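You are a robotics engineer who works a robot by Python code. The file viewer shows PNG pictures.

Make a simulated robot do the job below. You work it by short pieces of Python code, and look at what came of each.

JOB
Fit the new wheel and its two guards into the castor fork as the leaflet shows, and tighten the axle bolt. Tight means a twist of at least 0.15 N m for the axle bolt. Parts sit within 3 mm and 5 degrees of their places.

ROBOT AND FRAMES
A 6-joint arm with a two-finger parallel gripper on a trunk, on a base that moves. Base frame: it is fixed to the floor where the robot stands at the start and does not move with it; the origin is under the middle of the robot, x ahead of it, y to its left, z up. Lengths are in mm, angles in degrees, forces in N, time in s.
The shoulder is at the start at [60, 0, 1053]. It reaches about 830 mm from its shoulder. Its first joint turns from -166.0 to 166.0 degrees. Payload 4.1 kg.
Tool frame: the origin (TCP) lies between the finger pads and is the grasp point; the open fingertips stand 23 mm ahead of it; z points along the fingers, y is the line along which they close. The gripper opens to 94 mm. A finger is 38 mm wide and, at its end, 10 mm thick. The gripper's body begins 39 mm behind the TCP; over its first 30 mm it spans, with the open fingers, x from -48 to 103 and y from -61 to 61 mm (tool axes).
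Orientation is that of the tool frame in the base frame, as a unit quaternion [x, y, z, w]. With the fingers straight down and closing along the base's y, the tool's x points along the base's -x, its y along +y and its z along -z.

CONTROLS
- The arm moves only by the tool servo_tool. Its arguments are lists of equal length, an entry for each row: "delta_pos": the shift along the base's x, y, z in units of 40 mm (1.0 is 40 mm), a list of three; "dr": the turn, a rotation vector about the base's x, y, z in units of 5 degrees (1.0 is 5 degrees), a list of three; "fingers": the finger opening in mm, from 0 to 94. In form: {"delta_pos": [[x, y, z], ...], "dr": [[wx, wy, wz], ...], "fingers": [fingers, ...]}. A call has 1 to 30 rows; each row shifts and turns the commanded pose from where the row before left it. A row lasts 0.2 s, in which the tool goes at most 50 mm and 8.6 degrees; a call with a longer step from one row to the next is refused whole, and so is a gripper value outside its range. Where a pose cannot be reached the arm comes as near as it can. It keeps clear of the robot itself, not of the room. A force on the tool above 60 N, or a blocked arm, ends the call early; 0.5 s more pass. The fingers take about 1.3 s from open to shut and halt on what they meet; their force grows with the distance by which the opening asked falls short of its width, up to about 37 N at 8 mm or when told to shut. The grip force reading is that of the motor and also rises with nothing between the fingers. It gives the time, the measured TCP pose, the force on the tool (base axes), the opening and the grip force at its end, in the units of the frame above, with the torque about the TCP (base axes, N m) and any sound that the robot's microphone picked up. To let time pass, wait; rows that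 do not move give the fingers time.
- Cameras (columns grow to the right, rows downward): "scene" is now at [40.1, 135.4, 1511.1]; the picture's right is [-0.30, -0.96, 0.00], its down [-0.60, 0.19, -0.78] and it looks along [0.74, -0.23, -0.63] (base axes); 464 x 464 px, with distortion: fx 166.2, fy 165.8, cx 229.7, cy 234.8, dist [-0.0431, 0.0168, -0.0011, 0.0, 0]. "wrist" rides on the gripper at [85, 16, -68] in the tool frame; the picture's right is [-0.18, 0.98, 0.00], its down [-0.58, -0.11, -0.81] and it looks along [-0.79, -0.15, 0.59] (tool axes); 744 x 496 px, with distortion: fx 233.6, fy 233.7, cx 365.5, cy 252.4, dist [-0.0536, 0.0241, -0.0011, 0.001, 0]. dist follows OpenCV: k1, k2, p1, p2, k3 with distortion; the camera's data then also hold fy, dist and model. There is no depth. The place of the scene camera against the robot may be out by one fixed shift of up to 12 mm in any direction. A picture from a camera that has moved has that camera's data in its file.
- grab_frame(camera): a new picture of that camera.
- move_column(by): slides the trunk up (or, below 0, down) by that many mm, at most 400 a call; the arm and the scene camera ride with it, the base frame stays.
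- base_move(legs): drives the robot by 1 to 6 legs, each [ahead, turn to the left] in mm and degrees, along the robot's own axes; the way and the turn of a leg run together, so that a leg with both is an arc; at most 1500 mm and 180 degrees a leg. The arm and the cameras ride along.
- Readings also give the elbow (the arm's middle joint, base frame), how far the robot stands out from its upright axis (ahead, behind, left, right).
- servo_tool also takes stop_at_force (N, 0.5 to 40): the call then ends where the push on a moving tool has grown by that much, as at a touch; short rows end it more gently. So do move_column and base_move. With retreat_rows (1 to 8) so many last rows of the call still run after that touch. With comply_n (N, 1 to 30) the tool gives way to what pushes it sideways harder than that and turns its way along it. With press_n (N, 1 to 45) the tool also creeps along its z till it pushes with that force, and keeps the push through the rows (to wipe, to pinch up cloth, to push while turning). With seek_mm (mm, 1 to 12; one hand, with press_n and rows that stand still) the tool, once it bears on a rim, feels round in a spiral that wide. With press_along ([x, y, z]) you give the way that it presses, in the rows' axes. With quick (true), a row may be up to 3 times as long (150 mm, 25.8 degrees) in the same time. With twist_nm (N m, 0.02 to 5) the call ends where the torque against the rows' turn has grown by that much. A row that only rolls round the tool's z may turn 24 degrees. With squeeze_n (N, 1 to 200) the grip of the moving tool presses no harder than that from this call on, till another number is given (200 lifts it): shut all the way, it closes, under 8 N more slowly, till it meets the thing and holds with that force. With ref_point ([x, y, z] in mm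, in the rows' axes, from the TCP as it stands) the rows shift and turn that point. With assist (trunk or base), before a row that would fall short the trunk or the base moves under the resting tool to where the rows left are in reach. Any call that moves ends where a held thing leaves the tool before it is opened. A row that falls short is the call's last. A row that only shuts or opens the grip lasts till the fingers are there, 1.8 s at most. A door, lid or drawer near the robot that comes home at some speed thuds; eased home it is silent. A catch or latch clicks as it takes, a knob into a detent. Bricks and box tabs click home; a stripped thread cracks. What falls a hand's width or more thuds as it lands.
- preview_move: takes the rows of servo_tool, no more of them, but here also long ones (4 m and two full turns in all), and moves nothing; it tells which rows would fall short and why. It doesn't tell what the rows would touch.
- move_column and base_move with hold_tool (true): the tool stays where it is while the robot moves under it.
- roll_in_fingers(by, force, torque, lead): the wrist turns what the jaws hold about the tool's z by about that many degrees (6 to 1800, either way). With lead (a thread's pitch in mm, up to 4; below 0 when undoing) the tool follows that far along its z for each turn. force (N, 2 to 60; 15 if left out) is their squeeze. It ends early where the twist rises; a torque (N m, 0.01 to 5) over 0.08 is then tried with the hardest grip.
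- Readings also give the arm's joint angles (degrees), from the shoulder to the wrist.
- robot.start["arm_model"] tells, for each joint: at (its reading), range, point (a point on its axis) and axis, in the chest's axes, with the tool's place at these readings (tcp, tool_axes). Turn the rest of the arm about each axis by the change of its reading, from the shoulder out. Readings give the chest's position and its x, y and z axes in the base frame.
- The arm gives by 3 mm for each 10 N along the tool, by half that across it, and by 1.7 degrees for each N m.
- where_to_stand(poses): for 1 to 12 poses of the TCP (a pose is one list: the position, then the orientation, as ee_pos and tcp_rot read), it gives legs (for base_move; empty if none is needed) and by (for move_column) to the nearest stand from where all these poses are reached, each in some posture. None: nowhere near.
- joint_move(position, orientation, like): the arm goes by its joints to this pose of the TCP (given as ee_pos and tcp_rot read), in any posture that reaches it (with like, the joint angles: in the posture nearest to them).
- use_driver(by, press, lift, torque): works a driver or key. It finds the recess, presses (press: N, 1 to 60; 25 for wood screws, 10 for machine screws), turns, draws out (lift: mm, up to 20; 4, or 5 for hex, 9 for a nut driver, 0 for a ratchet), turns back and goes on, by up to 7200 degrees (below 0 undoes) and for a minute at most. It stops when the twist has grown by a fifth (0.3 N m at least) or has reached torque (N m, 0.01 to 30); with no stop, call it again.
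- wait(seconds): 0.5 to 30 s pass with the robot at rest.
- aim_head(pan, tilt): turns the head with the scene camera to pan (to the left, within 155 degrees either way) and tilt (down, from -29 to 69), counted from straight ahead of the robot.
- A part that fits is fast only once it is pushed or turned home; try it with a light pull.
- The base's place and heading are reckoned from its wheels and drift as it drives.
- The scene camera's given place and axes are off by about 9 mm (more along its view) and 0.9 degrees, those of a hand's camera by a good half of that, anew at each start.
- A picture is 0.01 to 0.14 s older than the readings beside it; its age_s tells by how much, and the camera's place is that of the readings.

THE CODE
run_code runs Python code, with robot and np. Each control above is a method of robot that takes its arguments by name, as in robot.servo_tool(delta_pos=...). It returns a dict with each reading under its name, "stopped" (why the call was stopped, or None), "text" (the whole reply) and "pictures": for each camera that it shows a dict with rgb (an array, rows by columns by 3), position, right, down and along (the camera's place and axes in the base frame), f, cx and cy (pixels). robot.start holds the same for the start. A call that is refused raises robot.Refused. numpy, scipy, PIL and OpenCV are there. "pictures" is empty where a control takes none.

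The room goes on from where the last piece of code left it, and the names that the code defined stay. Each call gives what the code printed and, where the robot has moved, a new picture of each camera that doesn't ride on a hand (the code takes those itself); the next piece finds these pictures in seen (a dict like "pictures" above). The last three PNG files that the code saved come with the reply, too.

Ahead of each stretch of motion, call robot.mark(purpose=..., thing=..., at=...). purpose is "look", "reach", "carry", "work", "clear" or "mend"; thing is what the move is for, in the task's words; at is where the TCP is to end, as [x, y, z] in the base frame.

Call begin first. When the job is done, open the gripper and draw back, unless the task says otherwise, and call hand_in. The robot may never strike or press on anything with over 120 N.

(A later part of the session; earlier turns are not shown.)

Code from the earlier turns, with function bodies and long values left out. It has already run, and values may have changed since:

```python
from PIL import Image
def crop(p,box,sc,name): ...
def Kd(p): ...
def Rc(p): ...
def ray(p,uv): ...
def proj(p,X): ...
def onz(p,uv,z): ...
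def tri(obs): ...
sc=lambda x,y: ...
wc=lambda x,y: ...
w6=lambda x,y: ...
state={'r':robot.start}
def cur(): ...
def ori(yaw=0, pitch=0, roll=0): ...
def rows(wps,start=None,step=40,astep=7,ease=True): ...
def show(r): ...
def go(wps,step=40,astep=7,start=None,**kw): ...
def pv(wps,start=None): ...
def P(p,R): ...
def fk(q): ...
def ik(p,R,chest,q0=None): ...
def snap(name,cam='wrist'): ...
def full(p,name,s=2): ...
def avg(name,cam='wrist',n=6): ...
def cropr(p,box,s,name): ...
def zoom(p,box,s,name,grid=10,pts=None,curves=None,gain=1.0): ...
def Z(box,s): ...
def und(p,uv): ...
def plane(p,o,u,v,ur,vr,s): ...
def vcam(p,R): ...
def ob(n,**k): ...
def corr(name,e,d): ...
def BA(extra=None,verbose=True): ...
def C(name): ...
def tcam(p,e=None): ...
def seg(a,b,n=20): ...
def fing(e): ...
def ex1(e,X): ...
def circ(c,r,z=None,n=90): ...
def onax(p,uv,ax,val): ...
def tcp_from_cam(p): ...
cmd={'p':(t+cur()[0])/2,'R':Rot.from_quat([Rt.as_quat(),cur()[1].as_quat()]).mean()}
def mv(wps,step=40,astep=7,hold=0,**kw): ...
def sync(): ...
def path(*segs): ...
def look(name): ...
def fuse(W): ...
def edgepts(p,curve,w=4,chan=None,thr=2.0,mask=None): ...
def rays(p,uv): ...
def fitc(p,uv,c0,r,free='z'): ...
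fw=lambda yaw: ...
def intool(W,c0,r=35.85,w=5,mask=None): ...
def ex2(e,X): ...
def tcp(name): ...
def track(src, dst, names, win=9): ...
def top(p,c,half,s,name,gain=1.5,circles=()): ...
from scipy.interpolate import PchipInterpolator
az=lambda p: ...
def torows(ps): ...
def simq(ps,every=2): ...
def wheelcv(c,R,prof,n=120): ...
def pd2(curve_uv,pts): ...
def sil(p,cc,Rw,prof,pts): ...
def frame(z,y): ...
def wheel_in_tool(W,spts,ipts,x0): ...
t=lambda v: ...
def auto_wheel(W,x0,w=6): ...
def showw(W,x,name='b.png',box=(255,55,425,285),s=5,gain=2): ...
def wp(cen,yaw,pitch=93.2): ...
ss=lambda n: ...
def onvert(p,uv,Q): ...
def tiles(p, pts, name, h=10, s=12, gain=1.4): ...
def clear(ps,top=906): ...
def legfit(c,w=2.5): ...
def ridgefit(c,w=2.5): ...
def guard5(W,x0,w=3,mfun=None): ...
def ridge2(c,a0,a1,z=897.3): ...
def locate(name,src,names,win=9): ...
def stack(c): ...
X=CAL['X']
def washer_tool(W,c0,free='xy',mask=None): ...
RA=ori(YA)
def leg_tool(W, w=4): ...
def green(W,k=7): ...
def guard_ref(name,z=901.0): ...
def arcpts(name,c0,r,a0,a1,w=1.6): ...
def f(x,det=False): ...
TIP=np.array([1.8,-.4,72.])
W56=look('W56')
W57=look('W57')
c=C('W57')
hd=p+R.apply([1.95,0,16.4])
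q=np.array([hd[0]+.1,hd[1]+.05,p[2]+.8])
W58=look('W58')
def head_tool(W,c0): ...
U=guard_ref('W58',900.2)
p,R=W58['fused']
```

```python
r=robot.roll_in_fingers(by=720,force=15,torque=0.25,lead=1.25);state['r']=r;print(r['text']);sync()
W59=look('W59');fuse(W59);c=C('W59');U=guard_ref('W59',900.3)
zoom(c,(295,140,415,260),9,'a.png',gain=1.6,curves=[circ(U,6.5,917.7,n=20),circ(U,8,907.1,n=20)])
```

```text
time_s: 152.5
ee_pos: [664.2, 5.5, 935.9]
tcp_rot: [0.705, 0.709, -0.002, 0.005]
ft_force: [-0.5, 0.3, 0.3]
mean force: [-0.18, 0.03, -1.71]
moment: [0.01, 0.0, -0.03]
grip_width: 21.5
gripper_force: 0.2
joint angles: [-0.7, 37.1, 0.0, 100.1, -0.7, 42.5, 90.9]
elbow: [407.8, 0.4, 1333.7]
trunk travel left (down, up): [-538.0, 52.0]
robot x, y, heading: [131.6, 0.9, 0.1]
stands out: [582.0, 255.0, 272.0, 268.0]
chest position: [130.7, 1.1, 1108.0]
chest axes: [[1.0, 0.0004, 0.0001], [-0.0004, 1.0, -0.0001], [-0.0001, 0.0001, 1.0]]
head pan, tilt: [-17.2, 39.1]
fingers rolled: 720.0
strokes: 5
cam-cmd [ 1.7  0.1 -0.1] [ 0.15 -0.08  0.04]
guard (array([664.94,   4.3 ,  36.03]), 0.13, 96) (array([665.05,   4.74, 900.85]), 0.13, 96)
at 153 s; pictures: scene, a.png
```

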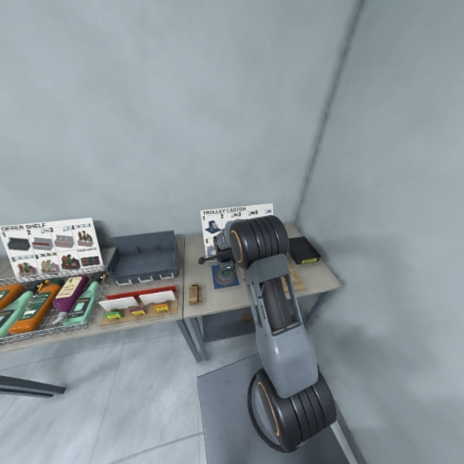

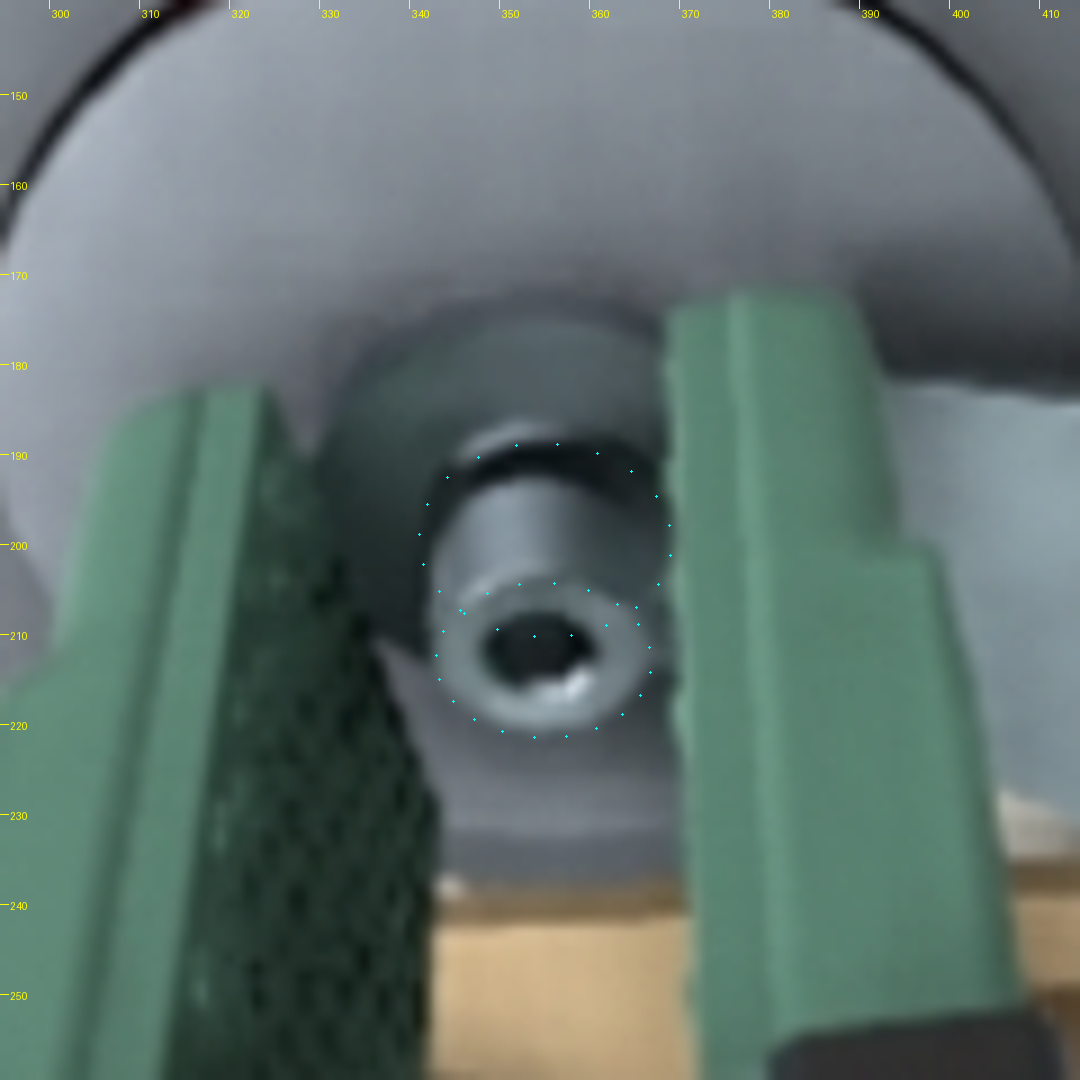

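```python
r=robot.roll_in_fingers(by=1200,force=15,torque=0.25,lead=1.25);state['r']=r;print(r['text']);sync()
W60=look('W60');fuse(W60);c=C('W60')
try: U=guard_ref('W60',900.5)
except Exception as ex: print(ex)
zoom(c,(295,140,415,260),9,'a.png',gain=1.6,curves=[circ(U,6.5,915.1,n=20),circ(U,8,907.1,n=20)])
```

```text
time_s: 196.0
ee_pos: [665.7, 5.1, 932.3]
tcp_rot: [0.952, 0.305, -0.002, 0.001]
ft_force: [0.0, -0.4, -0.4]
mean force: [0.41, 0.17, 0.16]
moment: [0.01, 0.03, 0.0]
grip_width: 20.2
gripper_force: 0.0
joint angles: [-0.6, 37.8, 0.0, 99.6, -0.2, 42.7, 145.3]
elbow: [409.9, 6.0, 1331.6]
trunk travel left (down, up): [-538.0, 52.0]
robot x, y, heading: [131.6, 0.9, 0.1]
stands out: [643.0, 255.0, 272.0, 268.0]
chest position: [130.8, 1.1, 1108.0]
chest axes: [[1.0, 0.0004, 0.0], [-0.0004, 1.0, -0.0001], [0.0, 0.0001, 1.0]]
head pan, tilt: [-17.2, 39.1]
fingers rolled: 740.0
strokes: 7
stopped: it turns too hard, or the strokes slip, at about 0.18 N m
cam-cmd [-0.5  0.  -1.1] [ 0.06 -0.02 -0.06]
guard (array([665.04,   4.13,  35.9 ]), 0.08, 85) (array([665.16,   4.18, 900.66]), 0.08, 85)
at 196 s; pictures: scene, a.png
```

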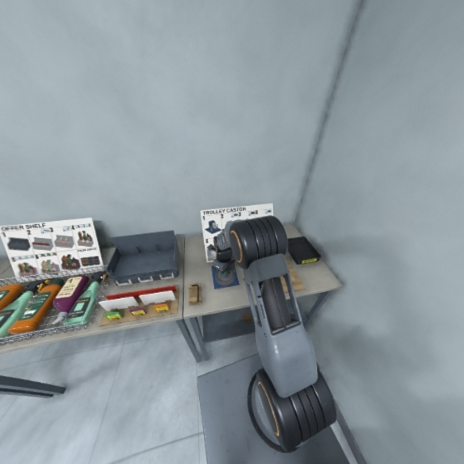

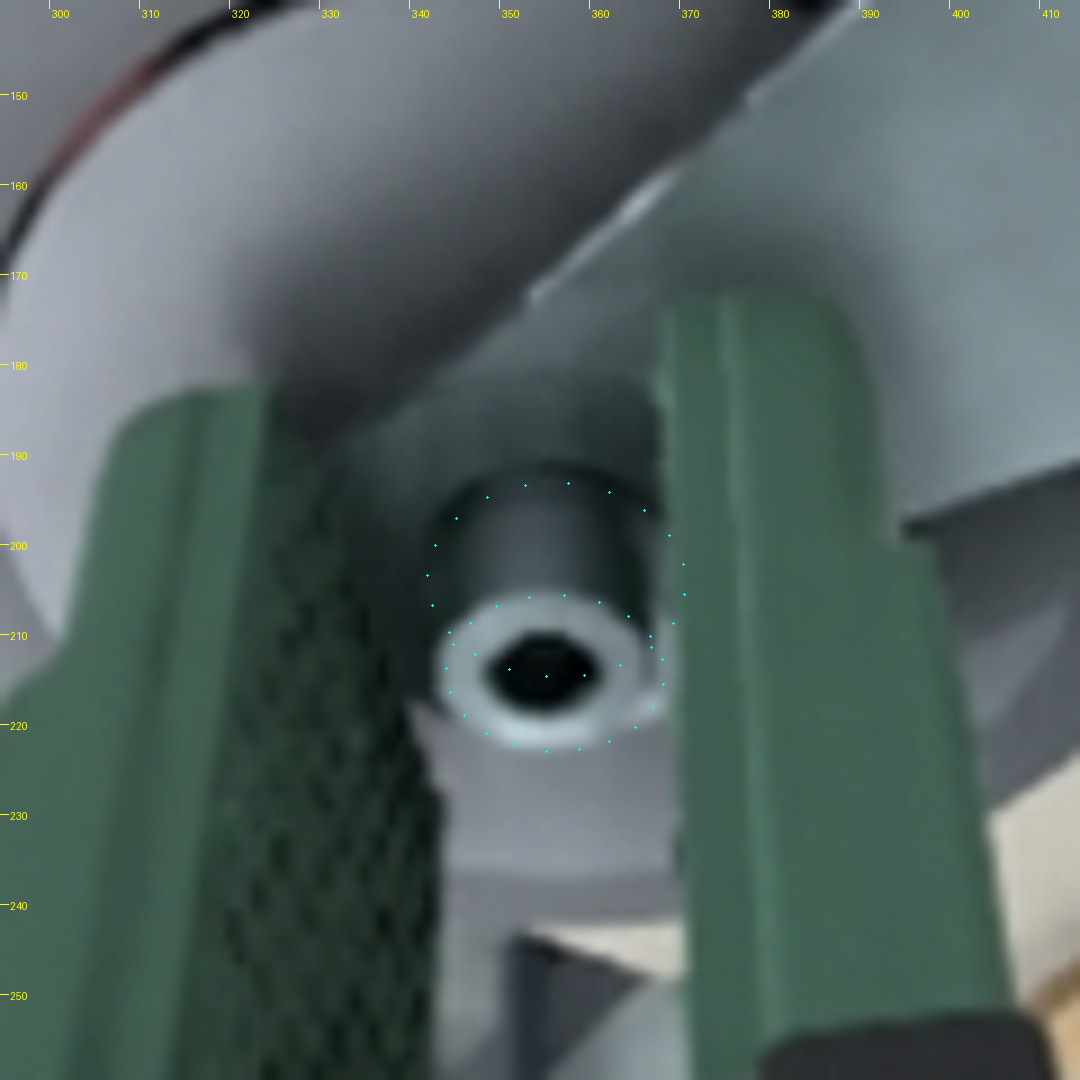

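```python
def hexang(name,z=915.1):
    c=C(name);U_=np.array([U[0],U[1],z]);im=plane(c,U_,np.array([1.,0,0]),np.array([0,1.,0]),(-8,8),(-8,8),20);return np.clip(im*1.6,0,255).astype(np.uint8)
cmd['p'],cmd['R']=W60['fused'][0].copy(),W60['fused'][1]
r=mv([(cmd['p'],None,0)],squeeze_n=200,hold=1)
zt=cmd['R'].apply([0,0,1])
r=mv(dict(delta_pos=[[0,0,0]]*7,dr=[(zt*3/5).tolist()]*7,fingers=[0]*7),twist_nm=0.3);print(r['text'])
ms=[r['moment'][2]]
for i in range(2):
    r=robot.wait(seconds=.5);state['r']=r;ms.append(r['moment'][2])
print(ms)
W61=look('W61');fuse(W61)
Image.fromarray(np.hstack([hexang('W60'),hexang('W61')])).resize((1280,640),Image.BICUBIC).save('a.png')
```

```text
{'stopped': None, 'time_s': 196.8, 'ee_pos': [665.8, 4.9, 932.2], 'tcp_rot': [0.952, 0.305, -0.002, 0.001], 'ft_force': [0.7, -0.6, -1.2], 'moment': [-0.03, -0.01, 0.0], 'grip_width': 11.5, 'gripper_force': 37.2, 'joint angles': [-0.6, 37.8, 0.0, 99.6, -0.2, 42.7, 145.3]}
['mean force: [0.26, -0.17, 0.2]', "joints allow a turn about the tool's z of: [20.0, -310.0]"]
cmd [665.4   5.1 931.7] meas-cmd [ 0.4 -0.2  0.5] [-0.04  0.02  0.04]
{'stopped': None, 'time_s': 200.2, 'ee_pos': [666.2, 5.0, 932.2], 'tcp_rot': [0.992, 0.128, -0.003, 0.001], 'ft_force': [-0.5, -1.1, 0.5], 'moment': [0.01, -0.01, 0.19], 'grip_width': 11.9, 'gripper_force': 37.3, 'joint angles': [-0.6, 38.0, 0.0, 99.4, -0.3, 42.9, 166.1]}
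["joints allow a turn about the tool's z of: [0.0, -340.0]"]
cmd [665.4   5.1 931.7] meas-cmd [ 0.8 -0.1  0.5] [-0.02  0.16  0.22]
time_s: 200.2
ee_pos: [666.2, 5.0, 932.2]
tcp_rot: [0.992, 0.128, -0.003, 0.001]
ft_force: [-0.5, -1.1, 0.5]
moment: [0.01, -0.01, 0.19]
grip_width: 11.9
gripper_force: 37.3
joint angles: [-0.6, 38.0, 0.0, 99.4, -0.3, 42.9, 166.1]
elbow: [409.9, 1.6, 1330.2]
joints allow a turn about the tool's z of: [0.0, -340.0]
trunk travel left (down, up): [-538.0, 52.0]
robot x, y, heading: [131.5, 0.9, 0.1]
stands out: [650.0, 255.0, 272.0, 268.0]
chest position: [130.7, 1.0, 1108.0]
chest axes: [[1.0, 0.0005, 0.0], [-0.0005, 1.0, 0.0], [0.0, 0.0, 1.0]]
head pan, tilt: [-17.2, 39.1]
[0.19, 0.12, 0.05]
cam-cmd [ 0.4 -1.5  0.1] [-0.04  0.12 -0.06]
at 201 s; pictures: scene, a.png
```

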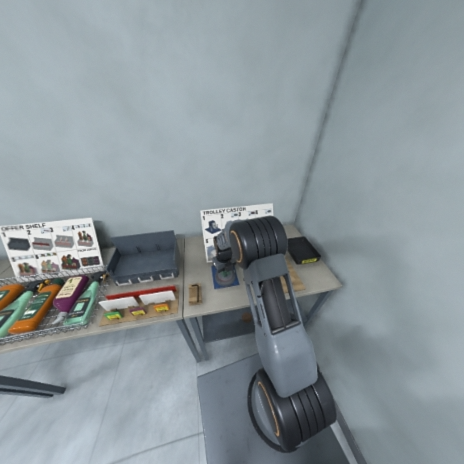

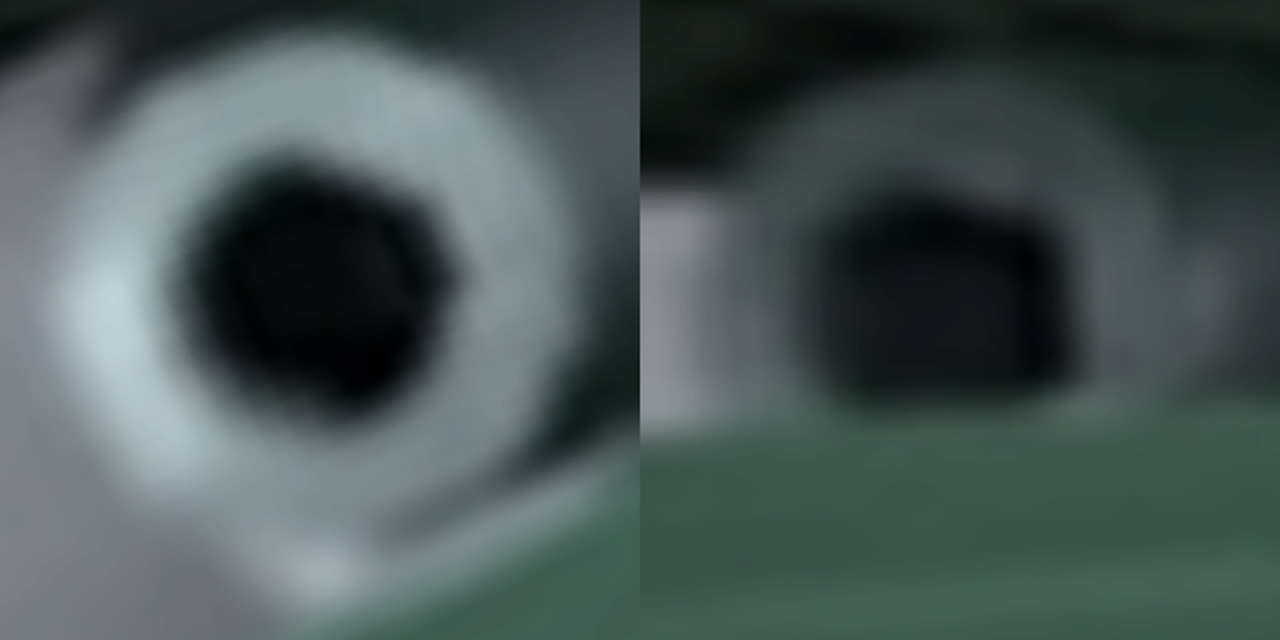

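```python
robot.mark(purpose='clear',thing='axle bolt',at=[600,55,985])
mv([(cmd['p'],None,30)])
y0=-165.3
kn=np.array([[*cmd['p'],y0],[663,7,955,-155],[635,30,978,-115],[600,55,985,-70]]);sp=PchipInterpolator([0,.2,.6,1],kn)
PS=[(v[:3],ori(v[3]),80) for v in sp(np.linspace(0,1,15)[1:])]
A=torows(PS);pr=robot.preview_move(**A)['text'];print(pr)
if pr.startswith('every'):
    mv(A)
W62=look('W62');fuse(W62);c=C('W62');full(W62,'w.png')
u,v=proj(c,X['up'])[0].astype(int);U2,o=leg_tool(W62);print(U2,o);U=guard_ref('W62',900.3)
zoom(c,(u-30,v-28,u+30,v+32),16,'a.png',gain=1.5,curves=[circ(U2,6.5,915.1,n=20),circ(U2,8,907.1,n=20),circ(U2,15,905.5,n=30)],grid=5)
```

```text
{'stopped': None, 'time_s': 201.9, 'ee_pos': [666.2, 5.0, 932.1], 'tcp_rot': [0.992, 0.127, -0.003, 0.002], 'ft_force': [-0.4, 1.0, -0.5], 'moment': [0.01, 0.0, 0.01], 'grip_width': 30.0, 'gripper_force': 0.1, 'joint angles': [-0.6, 38.0, 0.0, 99.4, -0.2, 42.9, 166.3]}
['mean force: [0.08, -0.1, -0.07]', "joints allow a turn about the tool's z of: [0.0, -340.0]"]
cmd [665.4   5.1 931.7] meas-cmd [ 0.8 -0.1  0.4] [-0.13  0.15  0.1 ]
max step 9.491497232356283 8.406275456611224 14
every row is in reach
{'stopped': None, 'time_s': 205.1, 'ee_pos': [598.7, 56.2, 985.6], 'tcp_rot': [0.573, 0.82, 0.0, 0.001], 'ft_force': [-1.0, -0.6, -0.1], 'moment': [0.01, -0.01, 0.04], 'grip_width': 80.2, 'gripper_force': 0.1, 'joint angles': [-7.7, 22.6, 0.0, 113.9, 0.0, 43.3, 77.7]}
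["joints allow a turn about the tool's z of: [90.0, -250.0]"]
cmd [600.  55. 985.] meas-cmd [-1.3  1.2  0.6] [-0.07 -0.09  0.11]
cam-cmd [-0.2  1.8  1.6] [ 0.08 -0.13  0.1 ]
[664.41         5.44       905.46693033] (0.01, 72)
guard (array([664.44,   5.09,  36.2 ]), 0.11, 104) (array([663.71,   6.46, 901.87]), 0.11, 104)
at 205 s; pictures: scene, w.png, a.png
```

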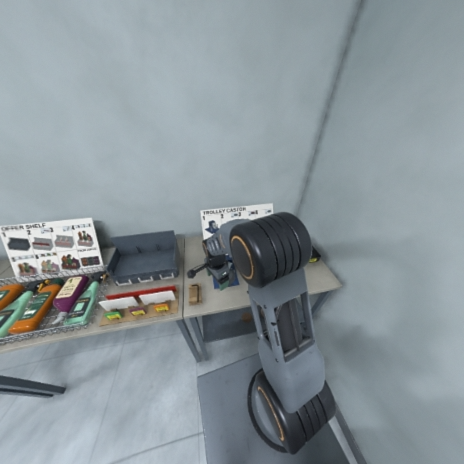

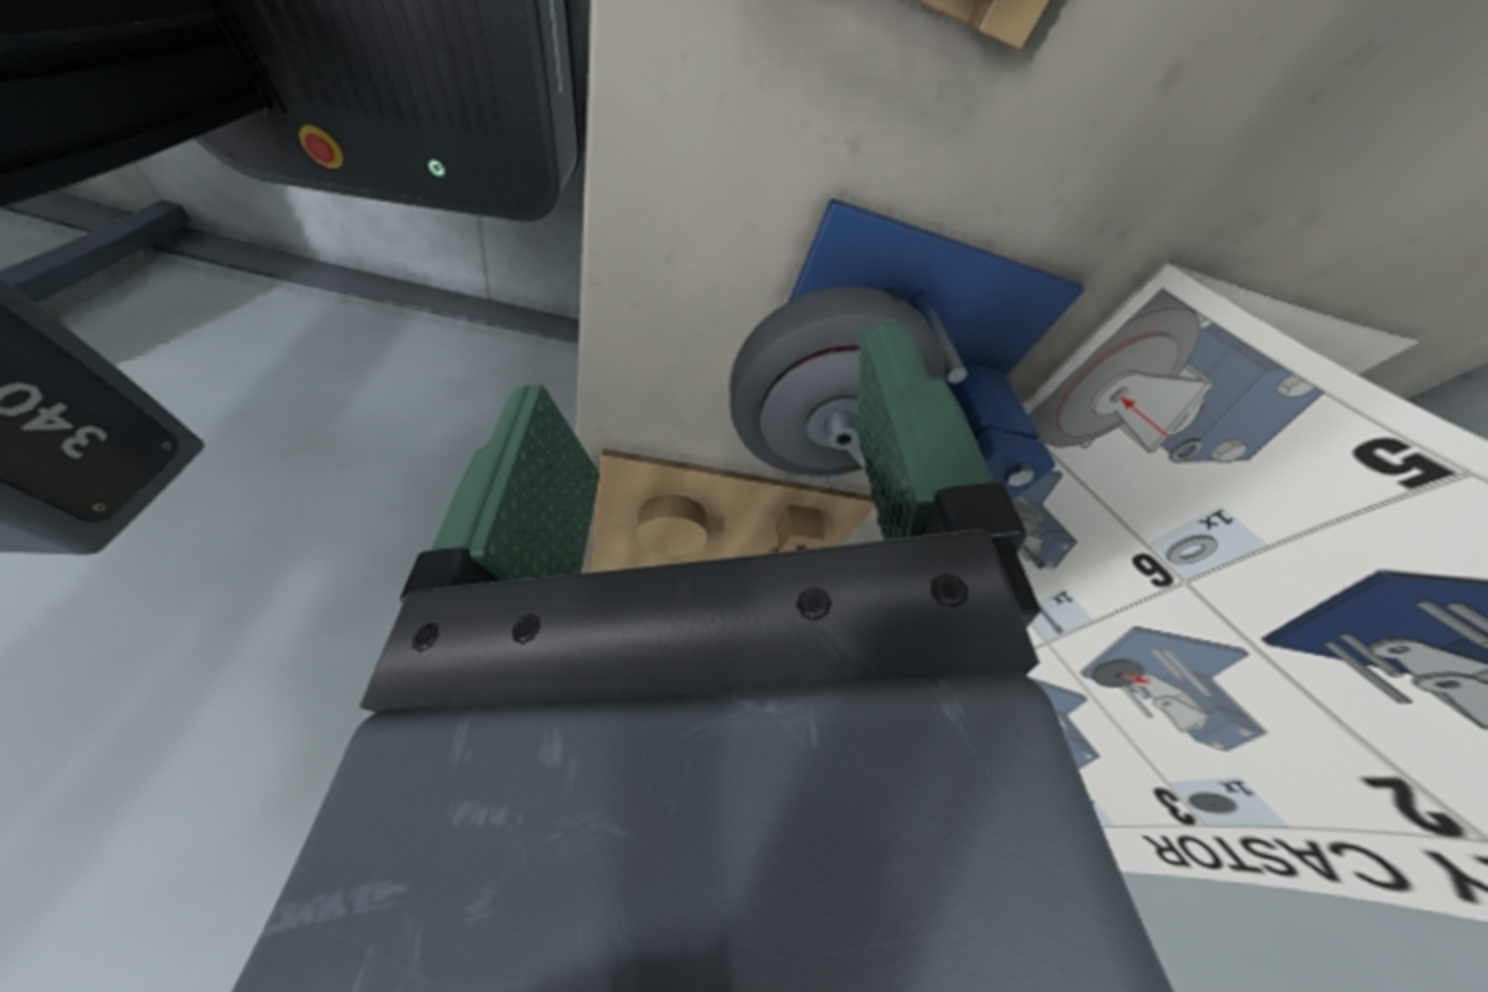

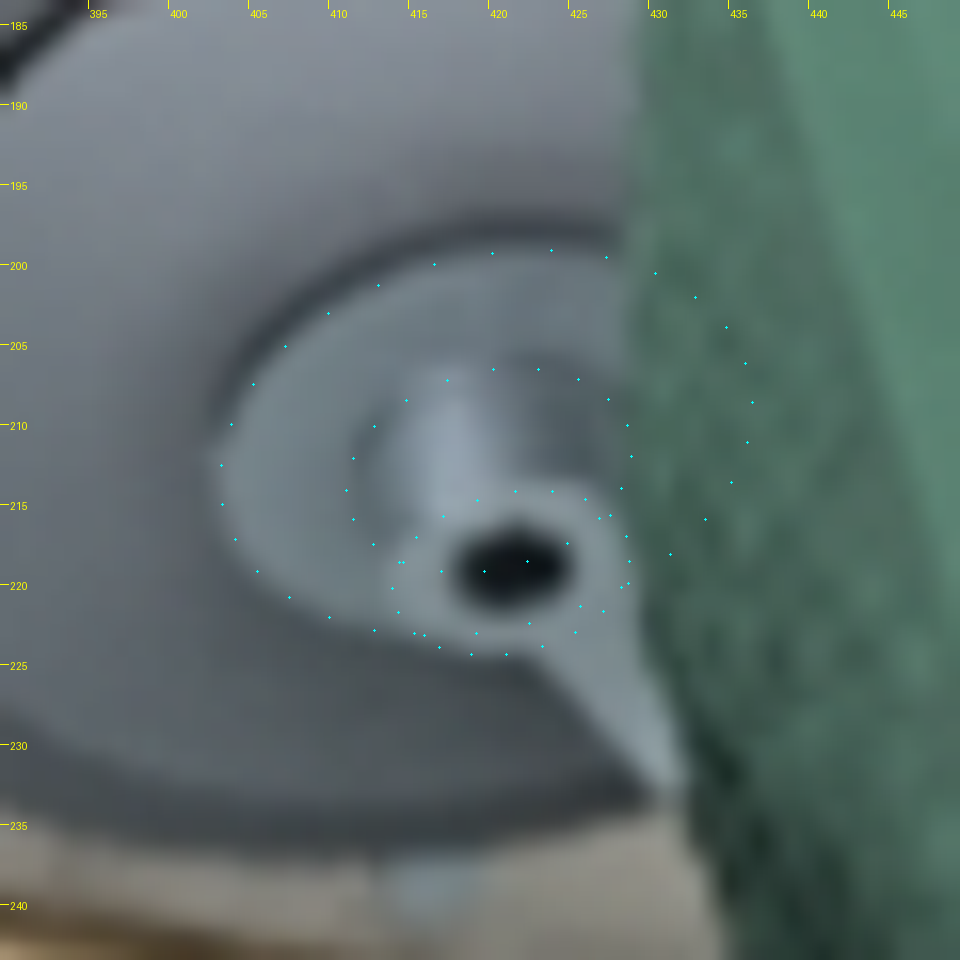

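Request:
hand_in()

```text
Handed in.
```

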